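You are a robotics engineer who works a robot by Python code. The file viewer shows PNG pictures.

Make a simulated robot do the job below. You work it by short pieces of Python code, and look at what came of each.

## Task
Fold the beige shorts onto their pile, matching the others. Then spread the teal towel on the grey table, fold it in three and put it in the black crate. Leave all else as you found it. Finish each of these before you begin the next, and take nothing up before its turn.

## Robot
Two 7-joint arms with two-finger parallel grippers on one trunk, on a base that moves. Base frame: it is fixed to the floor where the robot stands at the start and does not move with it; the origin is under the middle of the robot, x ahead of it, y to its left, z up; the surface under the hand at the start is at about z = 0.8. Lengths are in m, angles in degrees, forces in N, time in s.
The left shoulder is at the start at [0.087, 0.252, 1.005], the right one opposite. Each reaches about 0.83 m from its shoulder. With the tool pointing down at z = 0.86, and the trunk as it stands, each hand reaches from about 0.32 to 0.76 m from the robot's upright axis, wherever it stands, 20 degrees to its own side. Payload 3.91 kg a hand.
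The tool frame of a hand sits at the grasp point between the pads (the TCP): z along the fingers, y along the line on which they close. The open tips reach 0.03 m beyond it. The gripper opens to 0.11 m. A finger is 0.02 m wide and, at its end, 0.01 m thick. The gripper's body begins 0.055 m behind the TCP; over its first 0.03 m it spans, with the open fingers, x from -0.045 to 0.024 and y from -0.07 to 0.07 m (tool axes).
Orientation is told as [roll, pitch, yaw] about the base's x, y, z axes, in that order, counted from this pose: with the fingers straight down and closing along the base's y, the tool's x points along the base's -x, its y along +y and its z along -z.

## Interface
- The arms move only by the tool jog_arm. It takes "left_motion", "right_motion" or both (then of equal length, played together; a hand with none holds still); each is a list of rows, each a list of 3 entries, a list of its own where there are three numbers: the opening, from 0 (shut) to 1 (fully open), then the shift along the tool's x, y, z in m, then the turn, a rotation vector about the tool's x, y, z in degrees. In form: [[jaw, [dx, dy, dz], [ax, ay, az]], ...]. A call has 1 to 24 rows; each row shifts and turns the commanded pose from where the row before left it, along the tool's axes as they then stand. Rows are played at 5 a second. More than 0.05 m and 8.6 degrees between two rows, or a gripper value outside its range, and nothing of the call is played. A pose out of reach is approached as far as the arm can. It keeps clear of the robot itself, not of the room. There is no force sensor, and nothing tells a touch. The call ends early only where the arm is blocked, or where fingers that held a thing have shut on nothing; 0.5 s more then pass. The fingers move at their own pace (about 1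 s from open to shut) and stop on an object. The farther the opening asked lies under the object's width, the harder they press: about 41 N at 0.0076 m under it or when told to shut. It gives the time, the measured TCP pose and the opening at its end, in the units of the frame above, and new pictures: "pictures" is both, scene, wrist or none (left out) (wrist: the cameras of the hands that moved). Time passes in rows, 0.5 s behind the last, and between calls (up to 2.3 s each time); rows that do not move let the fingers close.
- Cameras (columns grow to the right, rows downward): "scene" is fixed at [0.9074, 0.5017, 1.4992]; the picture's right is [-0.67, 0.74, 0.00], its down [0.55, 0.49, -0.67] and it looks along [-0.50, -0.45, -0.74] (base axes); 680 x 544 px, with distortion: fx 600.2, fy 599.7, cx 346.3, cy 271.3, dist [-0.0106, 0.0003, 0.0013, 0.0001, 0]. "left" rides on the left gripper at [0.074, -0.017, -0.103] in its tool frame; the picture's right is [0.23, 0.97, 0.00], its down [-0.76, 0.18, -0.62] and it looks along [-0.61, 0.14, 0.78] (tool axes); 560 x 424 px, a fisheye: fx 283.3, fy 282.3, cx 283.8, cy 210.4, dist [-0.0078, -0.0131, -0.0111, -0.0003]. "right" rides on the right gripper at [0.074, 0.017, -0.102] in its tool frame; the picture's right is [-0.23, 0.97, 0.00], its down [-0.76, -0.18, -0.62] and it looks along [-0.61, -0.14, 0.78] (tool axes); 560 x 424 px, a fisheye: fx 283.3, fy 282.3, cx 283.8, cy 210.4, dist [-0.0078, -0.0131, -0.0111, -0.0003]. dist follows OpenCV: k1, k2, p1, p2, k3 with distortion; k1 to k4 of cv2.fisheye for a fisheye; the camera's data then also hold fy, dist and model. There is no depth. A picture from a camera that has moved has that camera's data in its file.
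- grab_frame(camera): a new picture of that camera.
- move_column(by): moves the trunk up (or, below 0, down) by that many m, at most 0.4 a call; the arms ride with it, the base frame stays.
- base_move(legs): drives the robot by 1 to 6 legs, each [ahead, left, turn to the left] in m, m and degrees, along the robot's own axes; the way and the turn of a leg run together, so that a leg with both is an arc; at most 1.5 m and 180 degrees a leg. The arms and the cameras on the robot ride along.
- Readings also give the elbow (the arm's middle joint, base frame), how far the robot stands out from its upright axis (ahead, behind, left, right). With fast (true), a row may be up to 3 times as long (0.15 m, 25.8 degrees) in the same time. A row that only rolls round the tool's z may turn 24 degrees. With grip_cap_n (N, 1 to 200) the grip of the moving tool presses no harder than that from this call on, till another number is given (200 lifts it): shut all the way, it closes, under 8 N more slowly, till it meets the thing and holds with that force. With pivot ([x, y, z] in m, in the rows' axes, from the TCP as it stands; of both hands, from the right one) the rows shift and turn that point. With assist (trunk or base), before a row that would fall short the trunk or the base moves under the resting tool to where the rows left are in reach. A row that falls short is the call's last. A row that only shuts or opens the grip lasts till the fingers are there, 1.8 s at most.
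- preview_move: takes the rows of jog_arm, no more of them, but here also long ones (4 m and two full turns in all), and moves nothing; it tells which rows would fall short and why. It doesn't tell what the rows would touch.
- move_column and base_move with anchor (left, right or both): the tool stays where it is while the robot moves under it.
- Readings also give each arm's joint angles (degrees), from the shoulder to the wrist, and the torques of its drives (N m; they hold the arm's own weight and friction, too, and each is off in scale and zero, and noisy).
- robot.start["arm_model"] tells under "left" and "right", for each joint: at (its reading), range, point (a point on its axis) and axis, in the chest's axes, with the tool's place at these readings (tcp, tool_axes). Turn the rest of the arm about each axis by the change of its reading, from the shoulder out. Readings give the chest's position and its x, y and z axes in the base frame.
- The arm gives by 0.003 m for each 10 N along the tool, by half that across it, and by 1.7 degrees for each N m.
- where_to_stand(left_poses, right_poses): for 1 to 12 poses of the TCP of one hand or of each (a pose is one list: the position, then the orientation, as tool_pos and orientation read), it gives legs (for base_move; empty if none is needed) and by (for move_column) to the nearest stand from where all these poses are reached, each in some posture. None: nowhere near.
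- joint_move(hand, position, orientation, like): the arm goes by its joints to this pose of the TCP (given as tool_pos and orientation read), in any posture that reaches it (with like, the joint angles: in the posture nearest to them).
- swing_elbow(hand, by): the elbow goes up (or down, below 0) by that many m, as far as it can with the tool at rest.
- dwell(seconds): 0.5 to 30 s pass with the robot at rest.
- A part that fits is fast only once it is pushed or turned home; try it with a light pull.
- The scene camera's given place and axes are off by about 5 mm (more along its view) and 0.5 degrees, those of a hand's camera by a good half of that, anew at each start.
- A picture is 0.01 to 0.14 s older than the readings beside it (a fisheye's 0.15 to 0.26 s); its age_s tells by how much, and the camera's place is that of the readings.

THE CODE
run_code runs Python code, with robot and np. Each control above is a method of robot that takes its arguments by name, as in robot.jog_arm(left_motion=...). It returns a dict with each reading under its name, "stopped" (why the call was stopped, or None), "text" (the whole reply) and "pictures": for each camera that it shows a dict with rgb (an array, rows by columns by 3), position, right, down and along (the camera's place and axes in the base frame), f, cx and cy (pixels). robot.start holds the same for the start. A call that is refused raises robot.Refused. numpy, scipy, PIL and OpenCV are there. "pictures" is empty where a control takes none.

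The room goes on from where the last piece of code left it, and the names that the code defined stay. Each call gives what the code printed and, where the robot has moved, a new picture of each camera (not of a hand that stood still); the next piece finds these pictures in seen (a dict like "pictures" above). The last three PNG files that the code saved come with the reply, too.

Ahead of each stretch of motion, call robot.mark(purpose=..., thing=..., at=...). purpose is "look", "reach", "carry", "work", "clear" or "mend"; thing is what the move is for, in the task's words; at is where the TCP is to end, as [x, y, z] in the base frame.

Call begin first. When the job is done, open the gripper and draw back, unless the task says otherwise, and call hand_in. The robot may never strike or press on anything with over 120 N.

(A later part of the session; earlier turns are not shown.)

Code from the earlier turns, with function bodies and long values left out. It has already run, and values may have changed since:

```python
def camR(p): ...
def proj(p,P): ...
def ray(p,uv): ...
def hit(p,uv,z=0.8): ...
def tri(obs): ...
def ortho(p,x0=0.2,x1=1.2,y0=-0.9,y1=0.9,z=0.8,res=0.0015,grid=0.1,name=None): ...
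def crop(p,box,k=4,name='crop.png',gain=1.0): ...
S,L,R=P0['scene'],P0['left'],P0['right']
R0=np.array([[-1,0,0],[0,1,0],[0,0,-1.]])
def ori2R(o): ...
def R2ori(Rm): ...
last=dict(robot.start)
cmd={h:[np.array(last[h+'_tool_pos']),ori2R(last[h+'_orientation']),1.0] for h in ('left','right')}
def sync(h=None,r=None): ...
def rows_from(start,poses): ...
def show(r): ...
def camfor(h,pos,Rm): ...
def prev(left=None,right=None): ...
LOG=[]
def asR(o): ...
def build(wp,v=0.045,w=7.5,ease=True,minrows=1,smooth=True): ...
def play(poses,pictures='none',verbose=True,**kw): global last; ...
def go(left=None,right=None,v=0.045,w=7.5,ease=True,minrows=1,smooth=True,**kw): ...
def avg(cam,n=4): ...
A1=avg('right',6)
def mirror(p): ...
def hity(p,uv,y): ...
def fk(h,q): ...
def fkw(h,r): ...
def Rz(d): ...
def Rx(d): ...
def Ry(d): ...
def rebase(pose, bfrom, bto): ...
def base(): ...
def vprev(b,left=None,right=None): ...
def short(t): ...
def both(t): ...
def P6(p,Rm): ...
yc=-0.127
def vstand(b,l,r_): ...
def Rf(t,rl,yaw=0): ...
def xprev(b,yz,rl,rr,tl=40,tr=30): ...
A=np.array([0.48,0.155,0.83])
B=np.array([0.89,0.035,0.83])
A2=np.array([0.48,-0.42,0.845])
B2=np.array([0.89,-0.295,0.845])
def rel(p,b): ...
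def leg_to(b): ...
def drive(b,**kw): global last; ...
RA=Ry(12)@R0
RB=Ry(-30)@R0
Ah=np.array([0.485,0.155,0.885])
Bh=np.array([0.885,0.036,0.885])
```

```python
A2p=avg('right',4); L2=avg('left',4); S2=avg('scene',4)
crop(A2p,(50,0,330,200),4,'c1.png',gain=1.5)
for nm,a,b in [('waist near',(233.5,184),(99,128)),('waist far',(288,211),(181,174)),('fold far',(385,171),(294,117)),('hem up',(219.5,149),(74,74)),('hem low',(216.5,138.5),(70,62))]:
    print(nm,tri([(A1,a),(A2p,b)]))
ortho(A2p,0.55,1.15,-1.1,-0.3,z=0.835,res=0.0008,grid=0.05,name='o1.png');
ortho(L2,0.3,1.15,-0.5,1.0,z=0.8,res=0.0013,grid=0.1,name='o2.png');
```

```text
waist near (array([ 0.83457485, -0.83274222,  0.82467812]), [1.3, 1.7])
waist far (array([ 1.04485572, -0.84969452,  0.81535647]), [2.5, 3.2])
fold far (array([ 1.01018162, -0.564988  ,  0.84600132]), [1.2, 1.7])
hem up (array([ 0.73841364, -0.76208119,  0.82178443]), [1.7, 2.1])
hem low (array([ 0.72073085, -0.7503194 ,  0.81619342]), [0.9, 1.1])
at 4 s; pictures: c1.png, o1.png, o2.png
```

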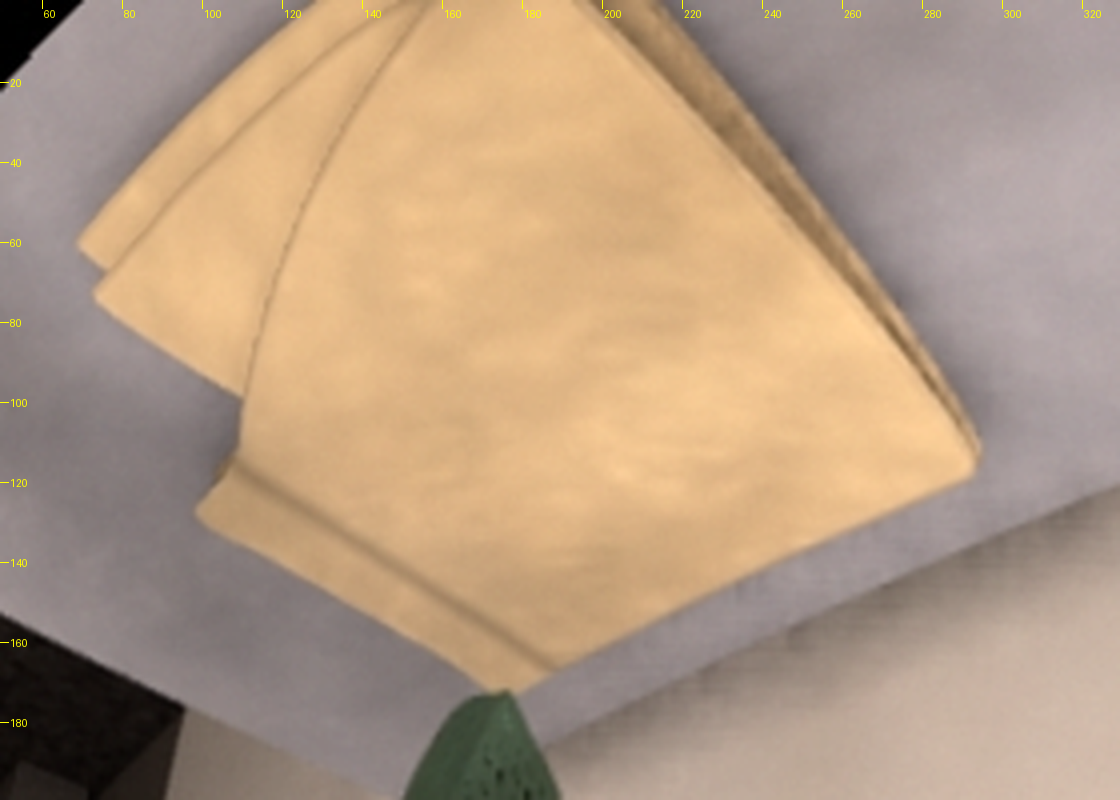

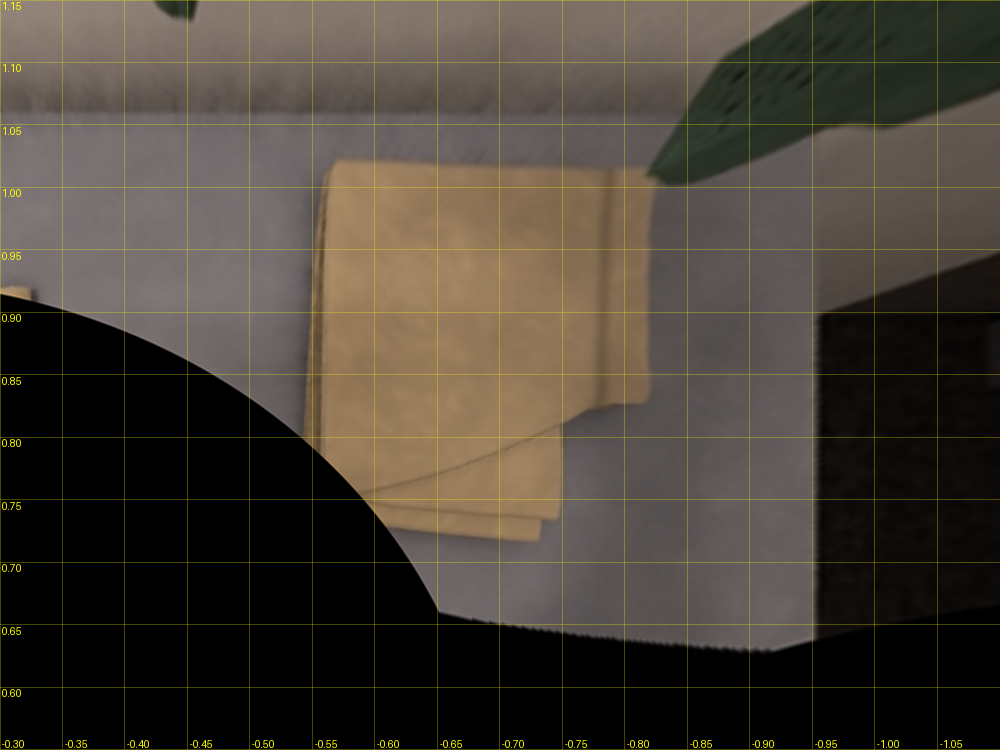

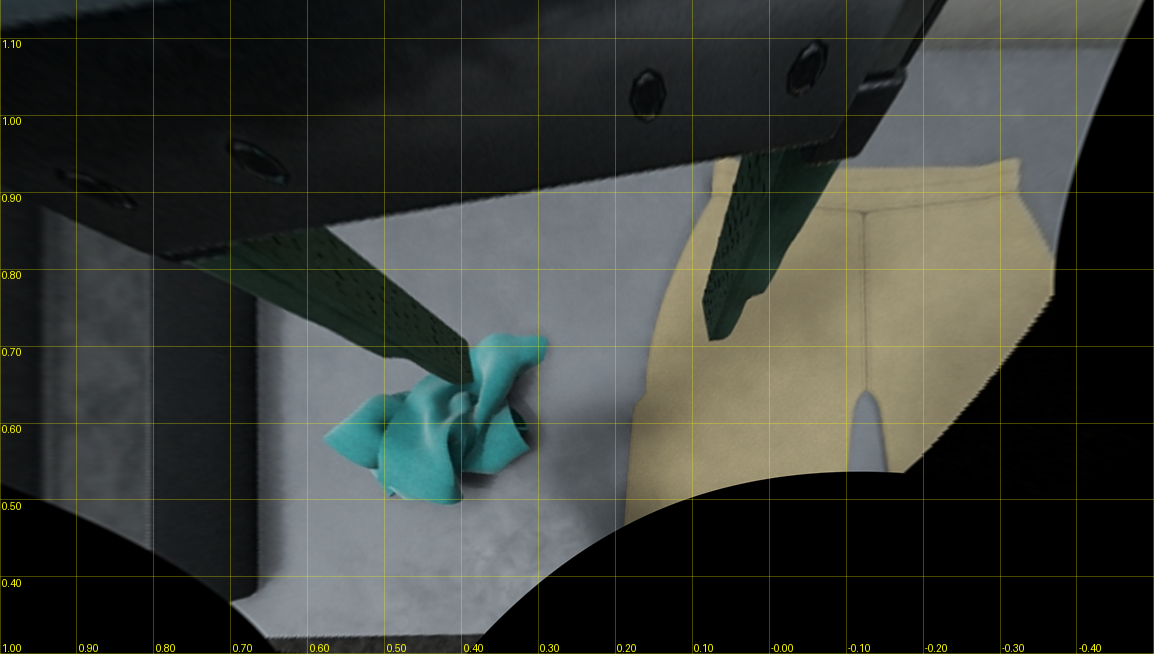

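```python
Ah=np.array([0.485,0.155,0.872]); Bh=np.array([0.89,0.036,0.872])
robot.mark(purpose='reach',thing='beige shorts, left side seam',at=[0.485,0.155,0.83])
r=go(left=[([0.50,0.16,0.93],RA,.55),(Ah,RA,.38)],right=[([0.875,-0.02,0.93],RB,.55),(Bh,RB,.38)])
L3=avg('left',3); R3=avg('right',3); S3=avg('scene',3)
ortho(L3,0.40,0.65,0.0,0.3,z=0.802,res=0.0005,grid=0.02,name='o1.png');
ortho(R3,0.78,1.03,-0.15,0.15,z=0.802,res=0.0005,grid=0.02,name='o2.png');
```

```text
t 7.9 stopped None base [0.1624, -0.0834, 9.6] chest [0.2318, -0.0737, 1.017]
  left [0.4849, 0.1542, 0.8718] [0.2, 12.0, 0.1] gap 0.042 q [142.9, 46.8, -98.8, 130.3, -66.9, 89.3, -108.1] elbow [0.404, 0.4367, 1.076] tau [19.75, -1.86, 5.24, -0.72, 0.13, 0.25, -0.2]
  right [0.8891, 0.036, 0.8731] [-0.2, -30.0, 0.1] gap 0.042 q [130.8, -4.8, -95.1, 43.2, -108.4, 74.6, -118.9] elbow [0.604, -0.2071, 1.033] tau [21.93, -0.82, 5.16, -1.33, -0.43, -0.28, -0.06]
  err {'left': array([-0.0001, -0.0008, -0.0002]), 'right': array([-0.0009,  0.    ,  0.0011])}
at 8 s; pictures: scene, right, left, o1.png, o2.png
```

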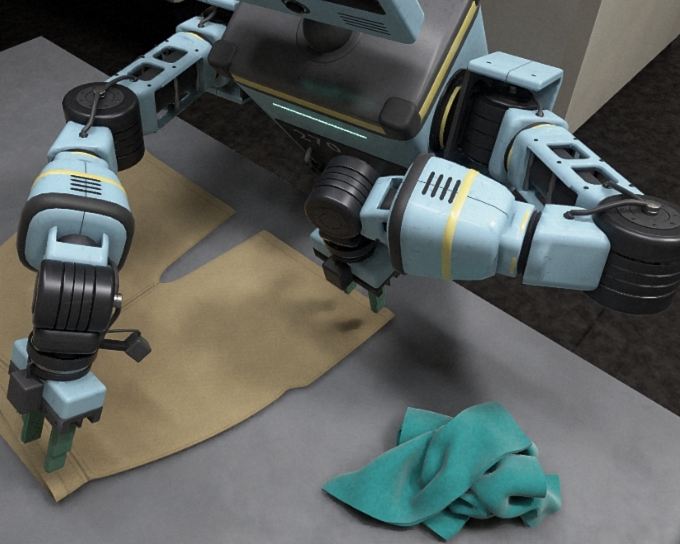

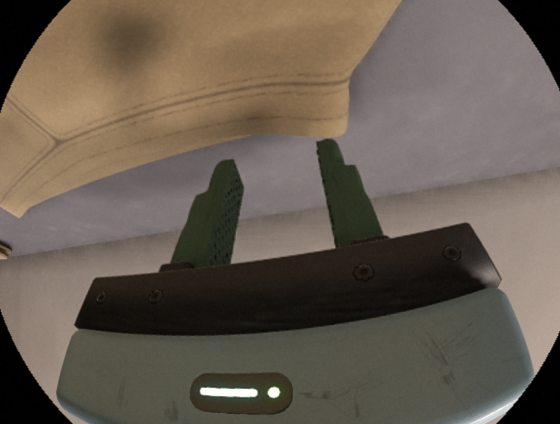

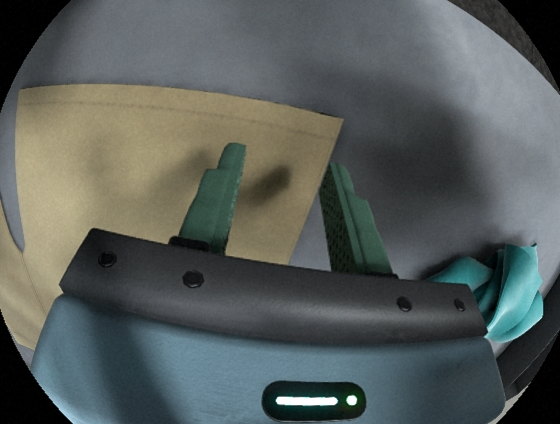

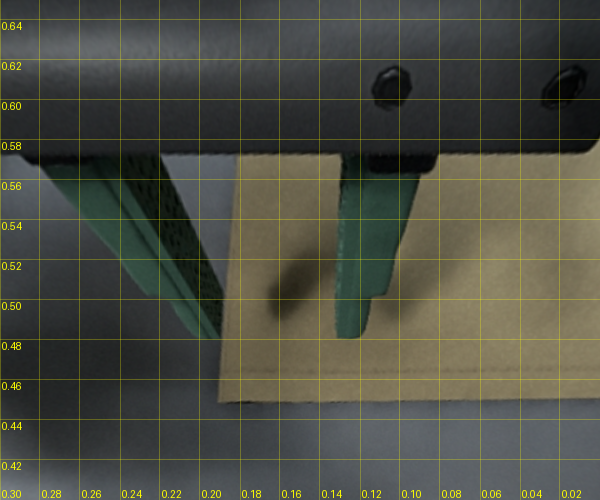

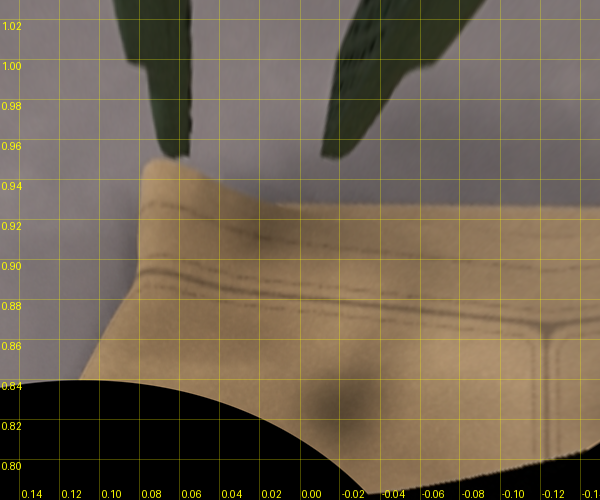

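```python
crop(L3,(320,95,380,155),10,'c1.png'); crop(S0 if False else S2,(0,350,120,520),6,'c2.png',gain=1.3); crop(R3,(0,50,380,230),3,'c3.png',gain=1.3)
print('hem corner L0,L3',tri([(L,(281.5,70)),(L3,(344,118.5))]))
print('hem inner L0,L3',tri([(L,(88.5,55)),(L3,(19,89))]))
print('crotch L0,L2,L3',tri([(L,(80,162)),(L2,(75,65)),(L3,(21,251))]))
print('band corner',tri([(S2,(57,502)),(R3,(346,131))]))
print('band foot',tri([(S2,(90,480)),(R3,(350,79))]))
print('junction',tri([(S2,(22.5,375)),(R3,(57,141)),(L2,(72,185))]))
```

```text
hem corner L0,L3 (array([0.44798047, 0.18842248, 0.81436323]), [0.2, 0.5])
hem inner L0,L3 (array([ 0.45267521, -0.09134003,  0.80204554]), [0.1, 0.3])
crotch L0,L2,L3 (array([ 0.64456516, -0.12900845,  0.79586469]), [0.4, 0.7, 1.0])
band corner (array([0.93075492, 0.07660492, 0.81280641]), [0.1, 0.2])
band foot (array([0.88985627, 0.0802157 , 0.80729369]), [1.4, 2.6])
junction (array([ 0.86885766, -0.12145928,  0.80287879]), [1.8, 5.3, 1.5])
at 8 s; pictures: c1.png, c2.png, c3.png
```

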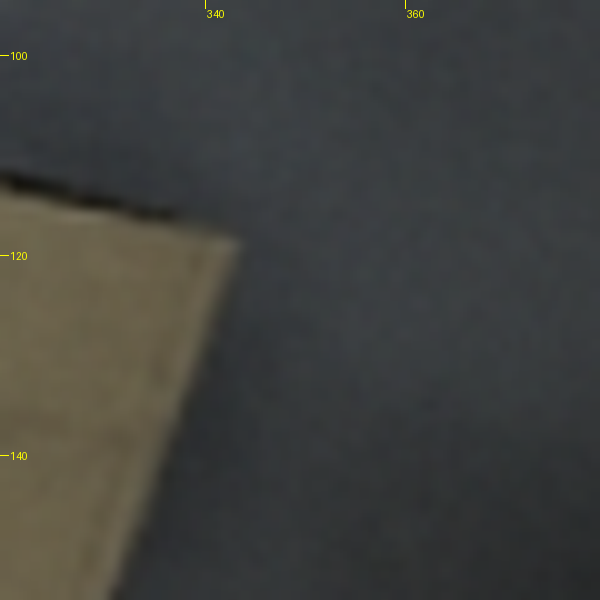

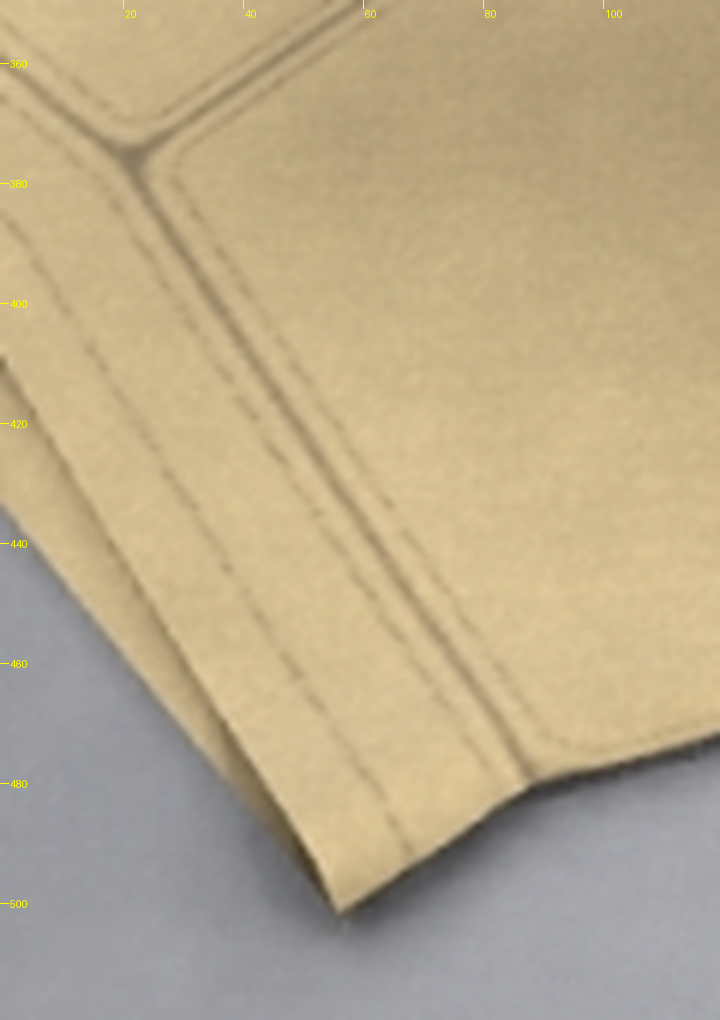

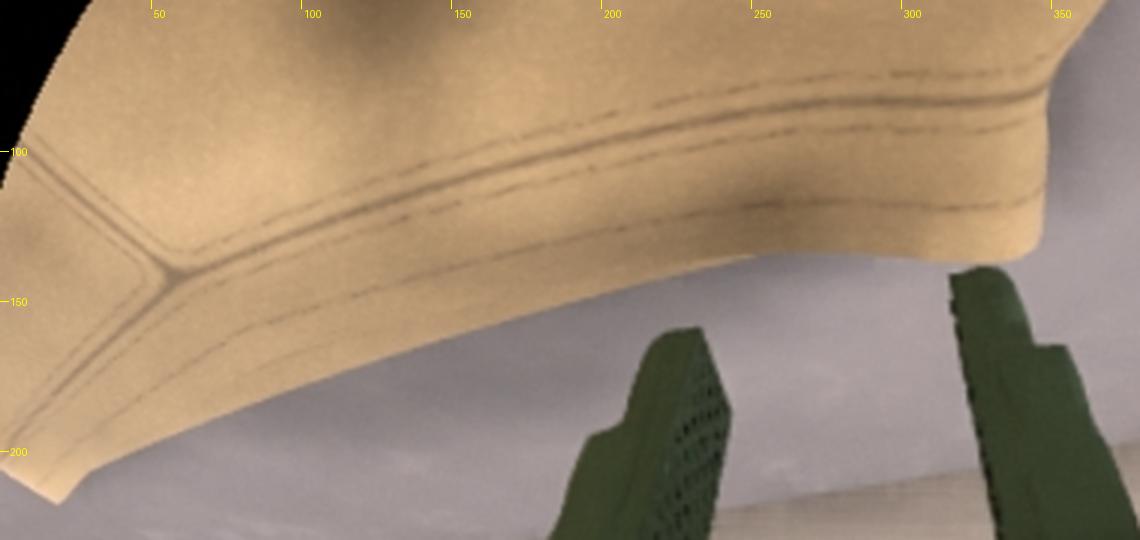

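```python
def Jz(h,r):
    p,Rm,pts,axs=fkw(h,r); return np.array([np.cross(axs[i],p-pts[i]) for i in range(7)])
def fz(h,r,r0):
    J=Jz(h,r)[:,2]; d=np.array(r[h+'_joint torques'])-np.array(r0[h+'_joint torques'])
    w=np.array([1,1,1,1,3,3,3.])
    return -float((J*w)@(d*w)/((J*w)@(J*w)))
A=np.array([0.485,0.158,0.837]); B=np.array([0.895,0.046,0.838])
r0=go(left=[(A,RA,.38)],right=[(B,RB,.38)],v=0.015)
for dz in (0.004,0.007):
    r=go(left=[(A-[0,0,dz],RA,.38)],right=[(B-[0,0,dz],RB,.38)])
    print('F',fz('left',r,r0),fz('right',r,r0))
```

```text
t 9.2 stopped None base [0.1624, -0.0834, 9.6] chest [0.2314, -0.0736, 1.0193]
  left [0.4849, 0.1571, 0.8372] [0.2, 12.0, 0.1] gap 0.042 q [138.9, 47.1, -102.0, 131.1, -72.9, 86.3, -108.2] elbow [0.4062, 0.4389, 1.0599] tau [20.38, -0.55, 5.57, 0.25, 0.11, 0.28, -0.18]
  right [0.894, 0.0462, 0.839] [-0.2, -30.1, 0.1] gap 0.042 q [127.0, -8.5, -96.3, 36.7, -109.5, 71.0, -120.3] elbow [0.597, -0.1871, 1.014] tau [21.56, -0.66, 4.27, -0.55, -0.33, -0.27, -0.03]
  err {'left': array([-0.0001, -0.0009,  0.0002]), 'right': array([-0.001 ,  0.0002,  0.001 ])}
t 9.7 stopped None base [0.1624, -0.0834, 9.6] chest [0.2311, -0.0737, 1.0194]
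  left [0.4845, 0.1571, 0.833] [0.2, 12.0, 0.1] gap 0.042 q [138.4, 47.1, -102.3, 131.1, -73.6, 86.0, -108.1] elbow [0.4068, 0.439, 1.0579] tau [20.3, -1.49, 5.64, 0.36, 0.06, 0.17, -0.1]
  right [0.8939, 0.0459, 0.8375] [-0.1, -30.2, 0.0] gap 0.0419 q [126.8, -8.4, -96.4, 36.9, -109.6, 70.7, -120.1] elbow [0.5969, -0.187, 1.013] tau [19.17, -1.06, 3.55, -0.32, -0.06, -0.14, 0.0]
  err {'left': array([-0.0005, -0.0009,  0.    ]), 'right': array([-0.0011, -0.0001,  0.0035])}
F 0.3435699117958905 3.637542945542808
t 10.4 stopped None base [0.1624, -0.0834, 9.6] chest [0.2309, -0.0736, 1.0194]
  left [0.4843, 0.1572, 0.8309] [0.2, 11.9, 0.1] gap 0.042 q [138.1, 47.1, -102.4, 131.2, -74.0, 85.9, -108.1] elbow [0.4071, 0.4401, 1.056] tau [19.94, -1.23, 5.43, 0.31, 0.18, 0.23, -0.16]
  right [0.8939, 0.0459, 0.8371] [0.1, -30.4, -0.1] gap 0.0419 q [126.8, -8.3, -96.5, 37.1, -109.8, 70.5, -119.9] elbow [0.5981, -0.1879, 1.0132] tau [16.2, -1.15, 2.93, 0.03, 0.28, -0.02, 0.01]
  err {'left': array([-0.0007, -0.0008,  0.0009]), 'right': array([-0.0011, -0.0001,  0.0061])}
F 0.9990800774514873 8.030976728607692
at 10 s; pictures: scene, right, left
```

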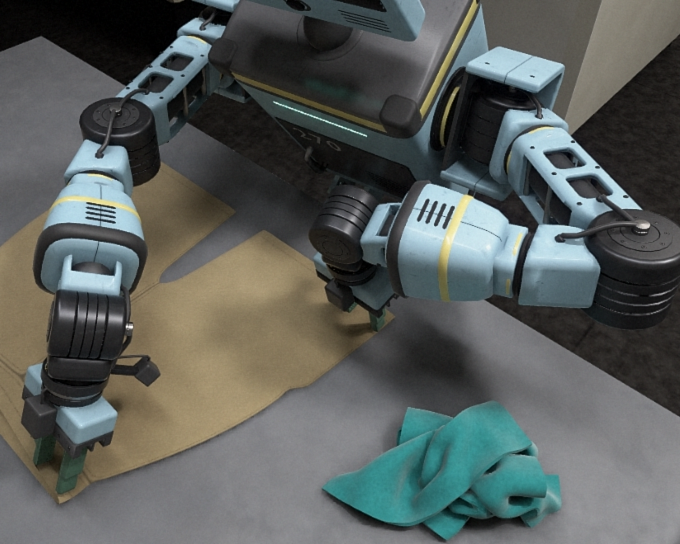

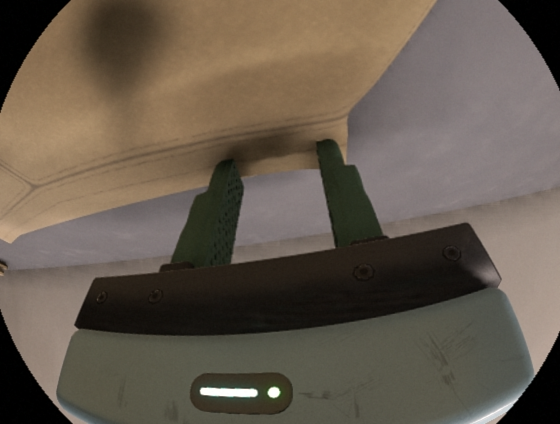

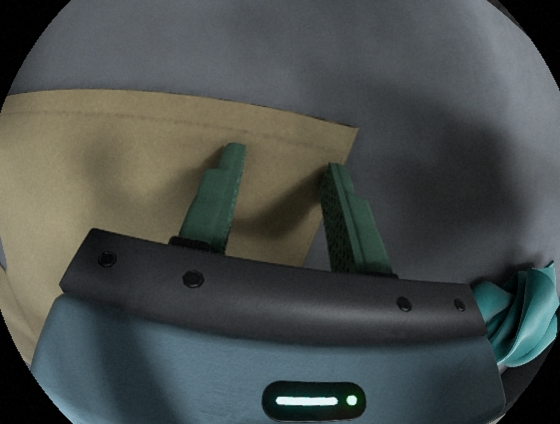

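```python
def pinch_rows(h,P,Rm,g0,shift,gaps=None,gend=0.006,hold=2):
    """close from gap g0; TCP shifts along unit vector shift*(closed distance/2)"""
    if gaps is None: gaps=list(np.linspace(g0,0.014,int(round((g0-0.014)/0.0055))+1)[1:])
    out=[(np.array(P,float),Rm,g0/0.11)]
    for g in gaps: out.append((np.array(P)+np.array(shift)*(g0-g)/2,Rm,g/0.11))
    for i in range(hold): out.append((np.array(P)+np.array(shift)*(g0-gend)/2,Rm,0.0))
    return out
robot.mark(purpose='work',thing='beige shorts, pinch the side seam',at=[0.485,0.14,0.828])
Ap=np.array([0.485,0.158,0.8275]); Bp=np.array([0.895,0.046,0.8325])
r=play(dict(left=pinch_rows('left',Ap,RA,0.0418,[0,-1,0]),right=pinch_rows('right',Bp,RB,0.0418,[0,-1,0])))
print('F',fz('left',r,r0),fz('right',r,r0))
```

```text
t 12.5 stopped None base [0.1624, -0.0834, 9.6] chest [0.2308, -0.0733, 1.0194]
  left [0.4852, 0.1397, 0.8301] [-0.1, 11.9, -0.1] gap 0.0042 q [137.3, 43.9, -101.6, 130.7, -73.9, 85.0, -105.6] elbow [0.4209, 0.4281, 1.0559] tau [18.24, -0.14, 4.96, 0.52, 0.12, 0.12, -0.17]
  right [0.8938, 0.0296, 0.8371] [0.3, -30.1, 0.0] gap 0.0086 q [127.3, -3.7, -96.7, 43.8, -110.0, 71.0, -117.9] elbow [0.6071, -0.2122, 1.0151] tau [17.34, 0.38, 3.18, -1.55, -0.24, 0.37, -0.03]
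  err {'left': array([ 0.0002, -0.0004,  0.0026]), 'right': array([-0.0012,  0.0015,  0.0046])}
F 4.971932795644143 5.957115877280066
at 12 s; pictures: scene, right, left
```

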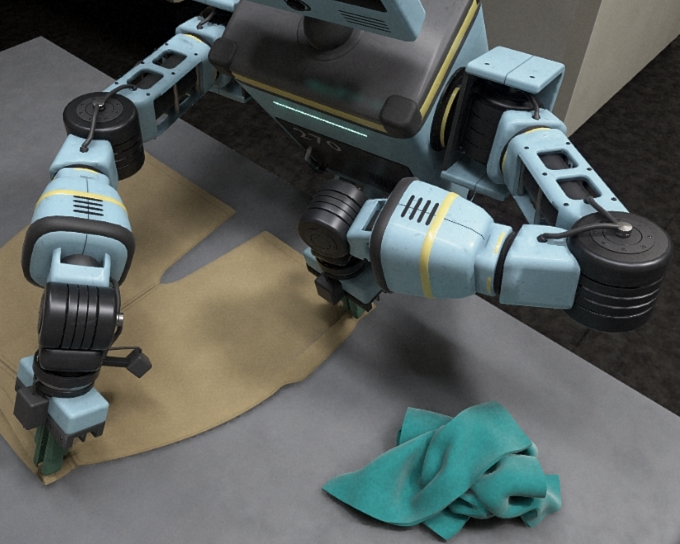

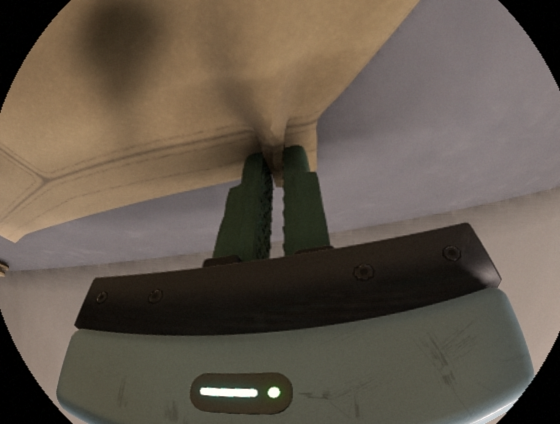

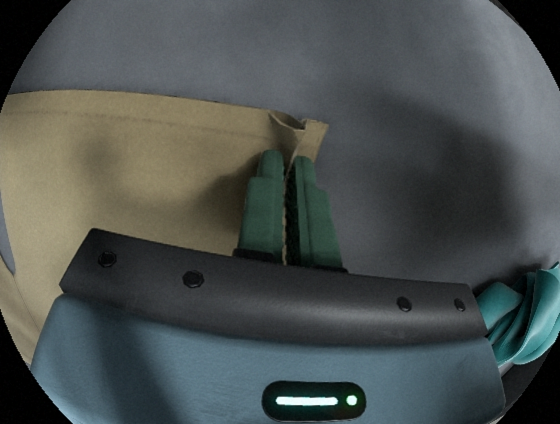

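```python
def T(tip,Rm,j=0): return (np.array(tip,float)-0.03*Rm[:,2],Rm,j)
tA=np.array(last['left_tool_pos'])+0.03*RA[:,2]; tB=np.array(last['right_tool_pos'])+0.03*RB[:,2]
print(tA,tB)
b0=base()
def tip(w): return w[0]+0.03*w[1][:,2]
for b1 in ([0.18,-0.47,24],[0.18,-0.49,26],[0.185,-0.50,27],[0.19,-0.52,28]):
    dh=b1[2]-b0[2]
    Am=T([tA[0]+0.012,yc+0.165,0.965],Rx(5)@Rz(-dh/2)@RA); Bm=T([tB[0]+0.008,yc+0.105,0.89],Rx(12)@Rz(-dh/2)@RB)
    Ae=T([tA[0],-0.387,0.815],Rx(15)@RA); Be=T([tB[0],-0.272,0.825],Rx(40)@RB)
    l=[rebase(Am,b0,b1)]; r_=[rebase(Bm,b0,b1)]
    print(b1,tip(l[0]).round(3),tip(r_[0]).round(3),both(vprev(b1,l+[Ae,(Ae[0]+[0,-0.03,0.05],Ae[1],.3)],r_+[Be,(Be[0]+[0,-0.04,0.05],Be[1],.3)])))
```

```text
[0.47896265 0.1397     0.80075557] [0.9088     0.0296     0.81111924]
[0.18, -0.47, 24] [ 0.468 -0.271  0.965] [ 0.895 -0.223  0.89 ] left r3  meet the robot's body 0.007/0.0
[0.18, -0.49, 26] [ 0.461 -0.281  0.965] [ 0.886 -0.218  0.89 ] ok
[0.185, -0.5, 27] [ 0.462 -0.286  0.965] [ 0.887 -0.216  0.89 ] left r3  meet the robot's body 0.004/0.0
[0.19, -0.52, 28] [ 0.463 -0.301  0.965] [ 0.886 -0.224  0.89 ] ok
at 12 s; pictures: scene
```

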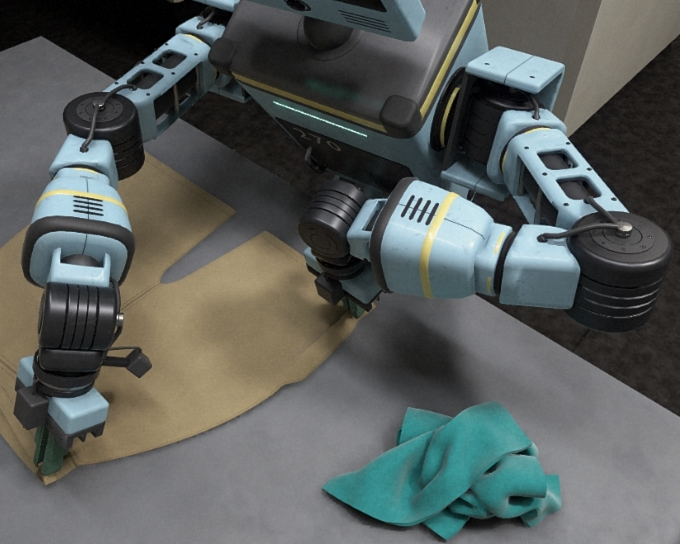

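```python
b1=[0.185,-0.50,26]; dh=b1[2]-b0[2]
Am=T([tA[0]+0.012,yc+0.168,0.965],Rx(5)@Rz(-dh/2)@RA); Bm=T([tB[0]+0.008,yc+0.106,0.89],Rx(12)@Rz(-dh/2)@RB)
A1_=T([tA[0]+0.003,tA[1]-0.018,0.86],Rx(2)@Rz(-2)@RA); B1_=T([tB[0]+0.002,tB[1]-0.01,0.842],Rx(4)@Rz(-2)@RB)
robot.mark(purpose='work',thing='beige shorts, fold left leg onto right leg',at=[0.48,-0.39,0.845])
r=go(left=[A1_,Am],right=[B1_,Bm],v=0.025)
```

```text
t 14.7 stopped None base [0.1624, -0.0834, 9.6] chest [0.2317, -0.0734, 1.0178]
  left [0.4973, 0.0371, 0.9949] [5.0, 12.3, -6.8] gap 0.0042 q [153.6, 21.2, -87.9, 112.4, -50.3, 99.0, -104.1] elbow [0.4679, 0.317, 1.1591] tau [22.07, 1.19, 5.64, -2.01, 0.24, 0.27, -0.17]
  right [0.9016, -0.024, 0.9177] [13.3, -27.6, -14.3] gap 0.0085 q [133.3, 9.5, -90.5, 57.5, -105.9, 73.7, -108.7] elbow [0.62, -0.288, 1.0521] tau [21.89, -1.02, 6.3, -1.16, -0.55, -0.39, -0.04]
  err {'left': array([ 0.0002, -0.0005,  0.0007]), 'right': array([-0.0004,  0.0003,  0.0018])}
at 15 s; pictures: scene, right, left
```

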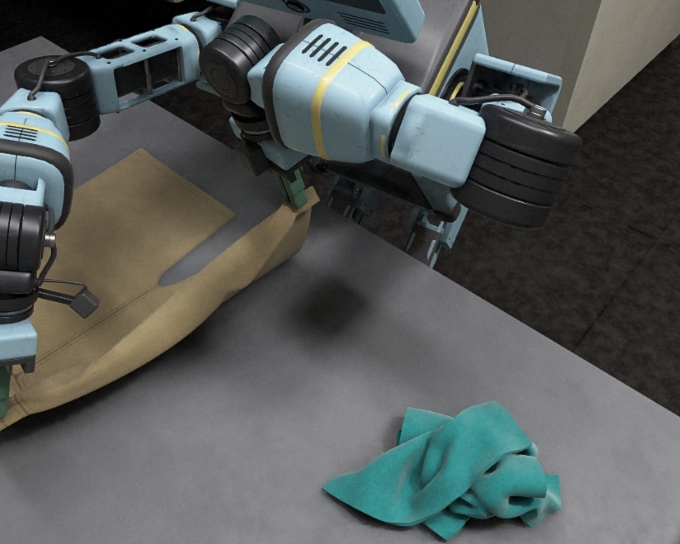

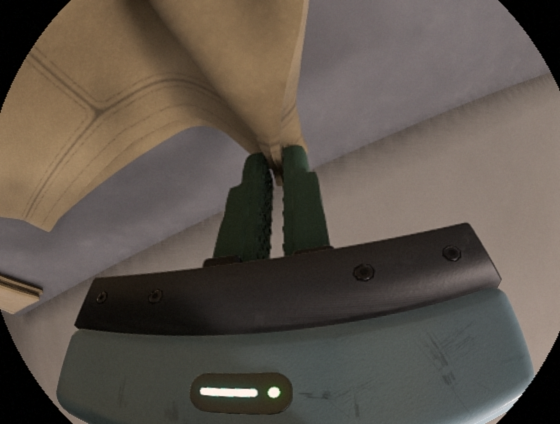

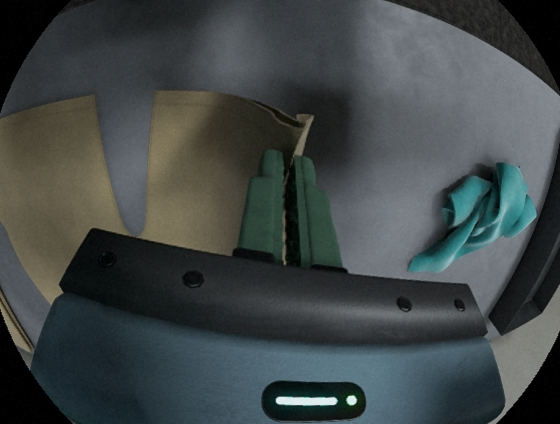

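```python
r=drive(b1)
for h in ('left','right'): print(h,tip(cmd[h]).round(3))
```

```text
leg [-0.106 -0.405 16.4  ] took 4.699999999999999
t 19.4 stopped None base [0.1907, -0.5075, 25.6] chest [0.2526, -0.4784, 1.0167]
  left [0.4776, -0.2994, 0.9948] [5.2, 12.6, 9.0] gap 0.0042 q [154.4, 21.1, -88.6, 112.1, -49.7, 98.9, -104.7] elbow [0.372, -0.0397, 1.1609] tau [21.69, 1.27, 5.35, -1.83, 0.25, 0.33, -0.1]
  right [0.883, -0.2479, 0.9168] [13.2, -27.6, 1.5] gap 0.0086 q [133.4, 9.6, -90.5, 57.7, -105.9, 73.8, -108.7] elbow [0.6851, -0.5789, 1.0511] tau [22.09, -0.54, 6.39, -1.14, -0.51, -0.37, 0.0]
left [ 0.471 -0.298  0.966]
right [ 0.896 -0.241  0.891]
at 20 s; pictures: scene, right, left
```

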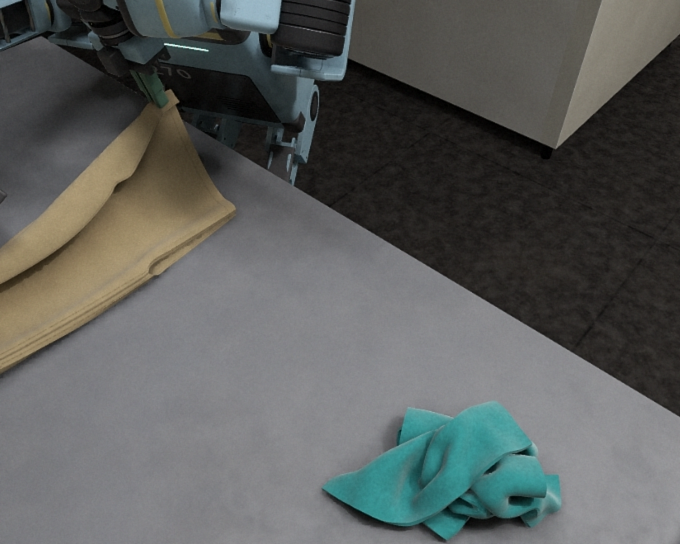

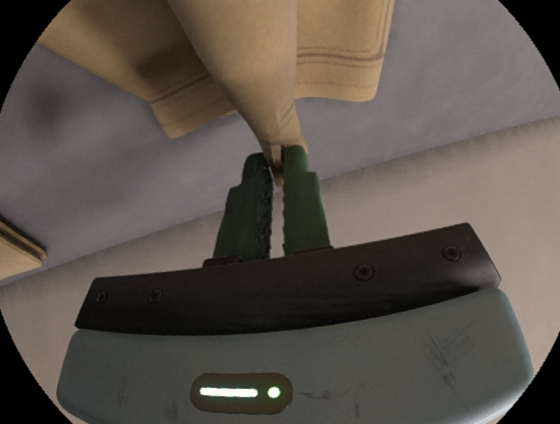

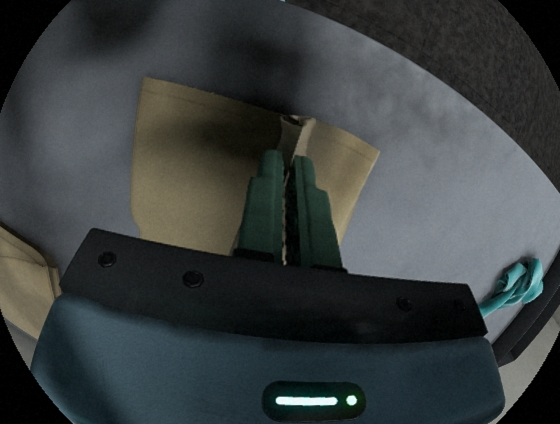

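```python
L4=avg('left',3); R4=avg('right',3); S4=avg('scene',3)
ortho(L4,0.35,0.85,-0.6,0.1,z=0.803,res=0.0008,grid=0.05,name='o1.png');
ortho(R4,0.75,1.1,-0.6,0.0,z=0.806,res=0.0007,grid=0.05,name='o2.png');
ortho(S4,0.35,1.0,-0.6,0.1,z=0.803,res=0.0008,grid=0.05,name='o3.png');
```

```text
at 20 s; pictures: o1.png, o2.png, o3.png
```

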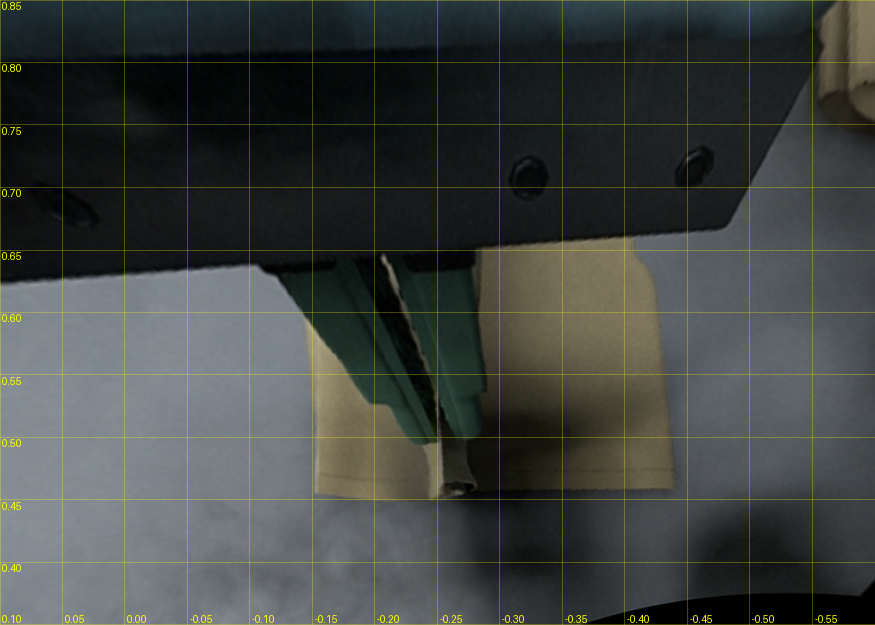

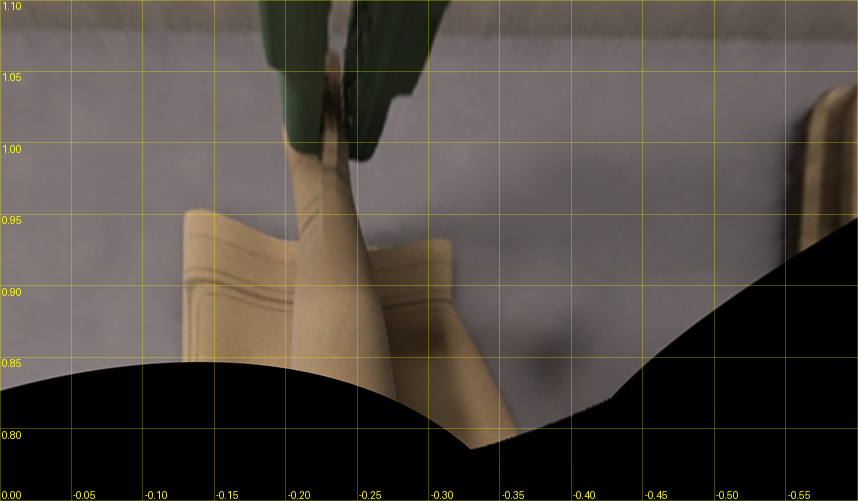

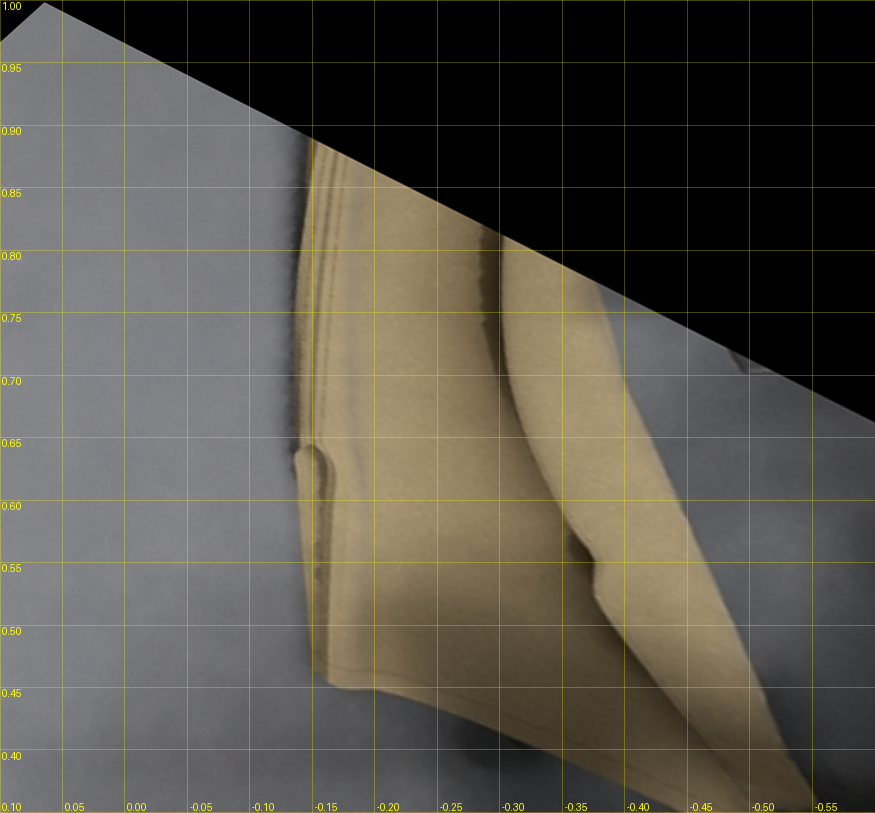

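```python
Ae=T([0.484,-0.388,0.818],Rx(15)@RA); Be=T([0.908,-0.264,0.828],Rx(38)@RB)
Amid=T([0.478,-0.355,0.90],Rx(10)@Rz(4)@RA); Bmid=T([0.903,-0.257,0.862],Rx(25)@Rz(3)@RB)
RA3=Rx(5)@Ry(20)@R0
Ar=[T([0.484,-0.398,0.820],Rx(12)@Ry(14)@R0,.27),T([0.484,-0.455,0.822],RA3,.27),T([0.50,-0.46,0.88],RA3,.35)]
Br=[T([0.908,-0.274,0.833],Rx(38)@RB,.27),T([0.908,-0.335,0.836],Rx(38)@RB,.27),T([0.89,-0.39,0.90],Rx(30)@RB,.35)]
print(prev([Amid,Ae]+Ar,[Bmid,Be]+Br))
```

```text
every row is in reach
at 20 s; pictures: scene
```

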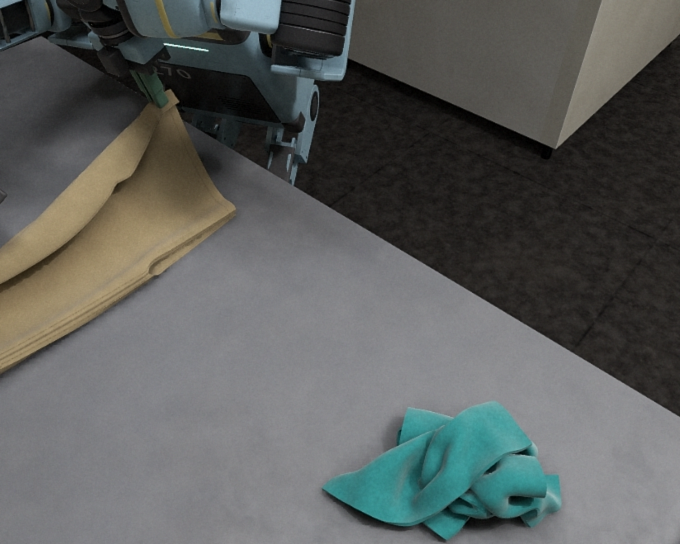

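```python
r=go(left=[Amid,Ae],right=[Bmid,Be],v=0.025)
L5=avg('left',2); R5=avg('right',2); S5=avg('scene',2)
ortho(S5,0.35,1.0,-0.6,0.1,z=0.808,res=0.0008,grid=0.05,name='o3.png');
```

```text
t 22.3 stopped None base [0.1908, -0.5076, 25.6] chest [0.252, -0.4783, 1.0174]
  left [0.4896, -0.3955, 0.8464] [15.2, 11.7, 2.9] gap 0.0039 q [145.3, -3.8, -101.5, 108.7, -64.5, 88.5, -98.0] elbow [0.4622, -0.1552, 1.1121] tau [20.97, 3.26, 5.65, -0.96, 0.2, 0.45, -0.14]
  right [0.8926, -0.2799, 0.8494] [41.9, -23.1, -19.6] gap 0.0085 q [121.6, 26.9, -88.6, 80.1, -123.1, 51.0, -79.7] elbow [0.7089, -0.676, 0.9861] tau [19.83, -1.3, 7.81, -0.36, -0.46, -0.37, 0.0]
  err {'left': array([-0.0006,  0.0001,  0.0001]), 'right': array([-0.0004,  0.0001,  0.0009])}
at 22 s; pictures: scene, right, left, o3.png
```

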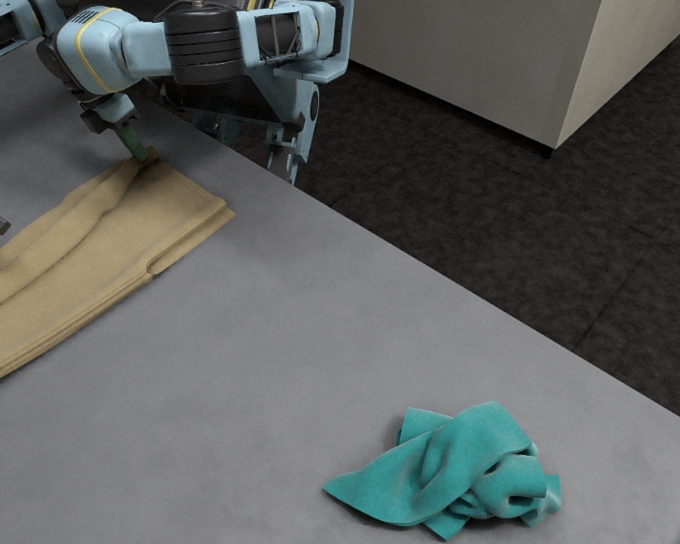

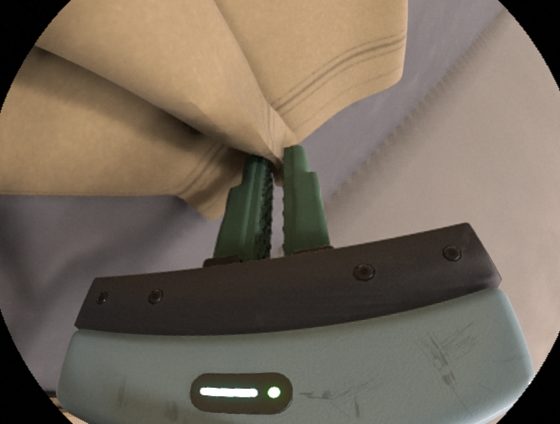

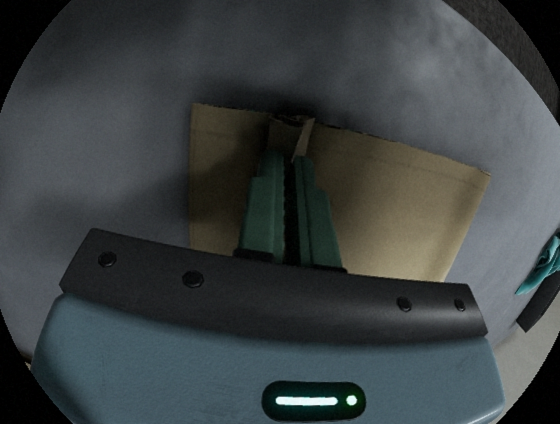

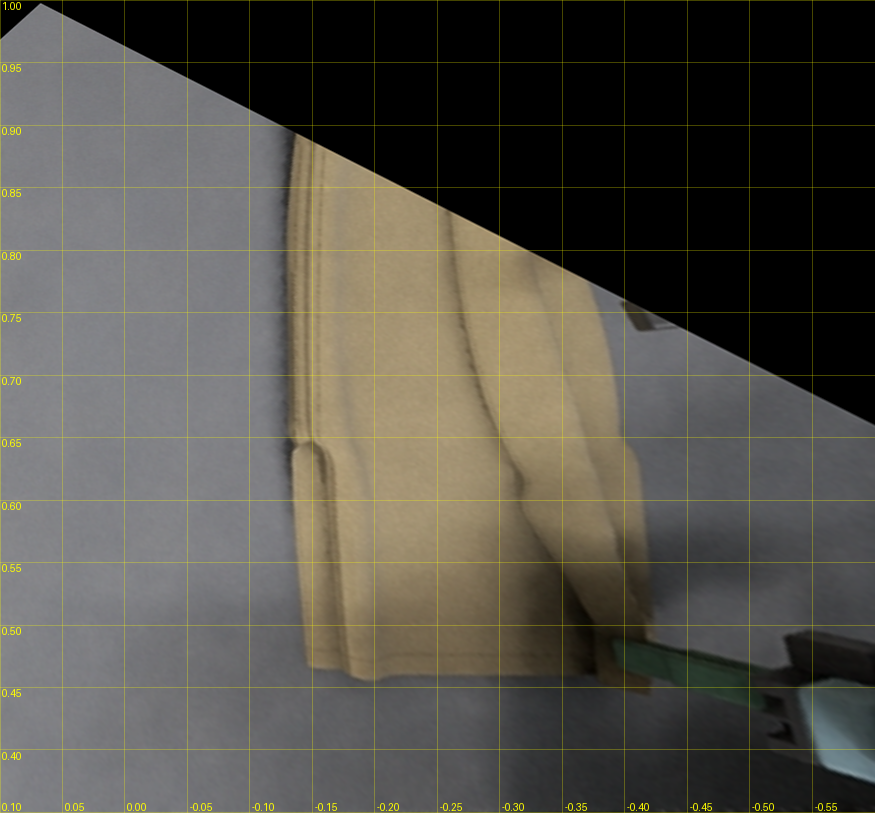

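```python
robot.mark(purpose='clear',thing='beige shorts',at=[0.51,-0.46,0.91])
RA2=Rx(12)@Ry(14)@R0
r=go(left=[T([0.484,-0.388,0.821],RA2,.27)],right=[T([0.908,-0.266,0.834],Rx(38)@RB,.3)],minrows=2,verbose=False)
r=go(left=[T([0.484,-0.455,0.820],RA3,.27),T([0.50,-0.46,0.88],RA3,.35)],right=[T([0.908,-0.335,0.836],Rx(38)@RB,.3),T([0.89,-0.39,0.90],Rx(30)@RB,.35)],v=0.02)
L6=avg('left',2); R6=avg('right',2); S6=avg('scene',2)
ortho(S6,0.35,1.0,-0.6,0.1,z=0.808,res=0.0008,grid=0.05,name='o3.png');
```

```text
t 25.4 stopped None base [0.1908, -0.5076, 25.6] chest [0.2522, -0.4782, 1.0173]
  left [0.5098, -0.4621, 0.9082] [5.1, 20.0, 1.7] gap 0.0389 q [143.8, -9.4, -91.8, 93.0, -53.7, 93.9, -103.8] elbow [0.471, -0.1871, 1.107] tau [21.51, 4.01, 6.05, -1.23, 0.17, 0.3, -0.16]
  right [0.8748, -0.4032, 0.9225] [33.6, -25.6, -16.0] gap 0.0394 q [131.1, 45.0, -87.6, 99.3, -112.6, 64.3, -86.6] elbow [0.6991, -0.781, 1.0321] tau [17.94, -1.71, 8.67, -0.94, -0.5, -0.44, 0.05]
  err {'left': array([-0.0005,  0.0004,  0.0001]), 'right': array([-0.0002, -0.0002,  0.    ])}
at 25 s; pictures: scene, right, left, o3.png
```

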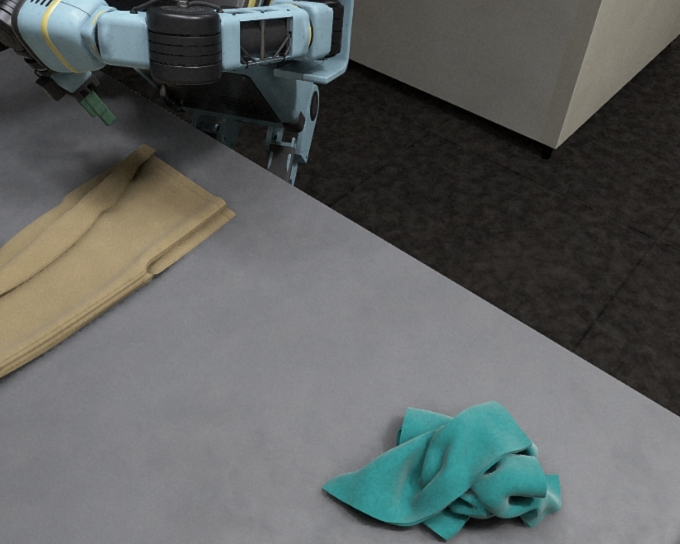

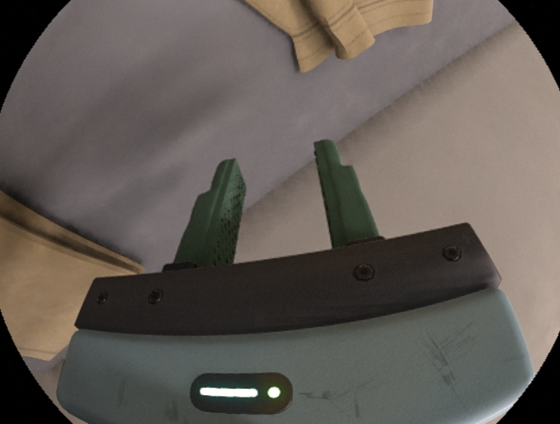

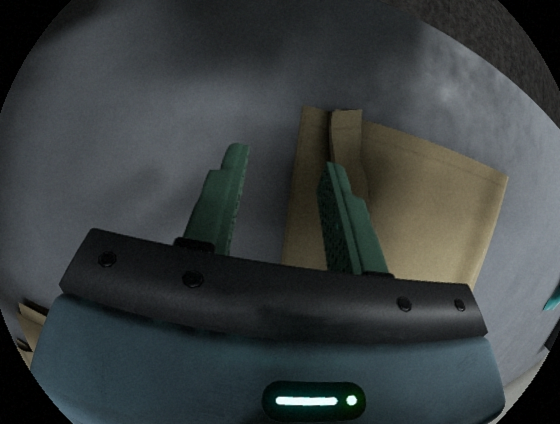

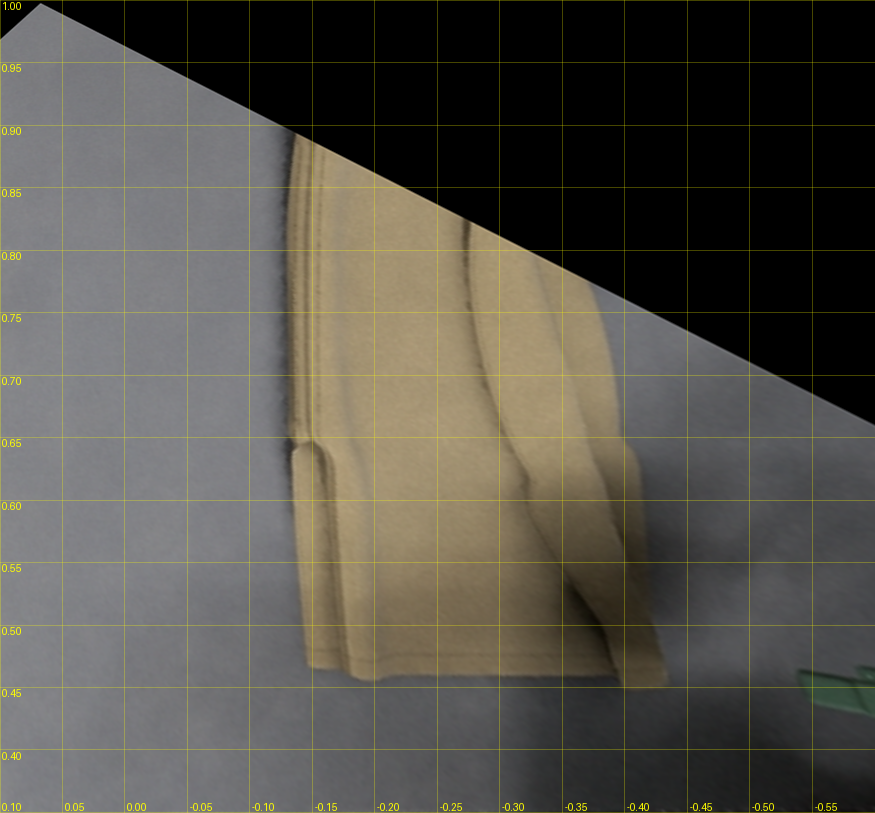

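```python
RS=Rz(-75)@R0
s0=np.array([0.695,-0.245,0.8105]); sd=np.array([0.259,-0.966,0])
RL=Rx(20)@Rz(90)@R0
lw=[([0.53,-0.25,0.95],Rx(10)@Ry(8)@Rz(45)@R0,.4),([0.56,0.0,0.95],RL,.45),([0.57,0.0,0.95],RL,.45)]
rw=[([0.76,-0.36,0.93],Rx(15)@Ry(-10)@Rz(-50)@R0,.7),T(s0+[0,0,0.05],RS,.9),T(s0+[0,0,0.003],RS,.9)]
print(prev(lw+[lw[-1]],rw+[T(s0+sd*0.17,RS,.9)]))
```

```text
every row is in reach
at 25 s; pictures: scene
```

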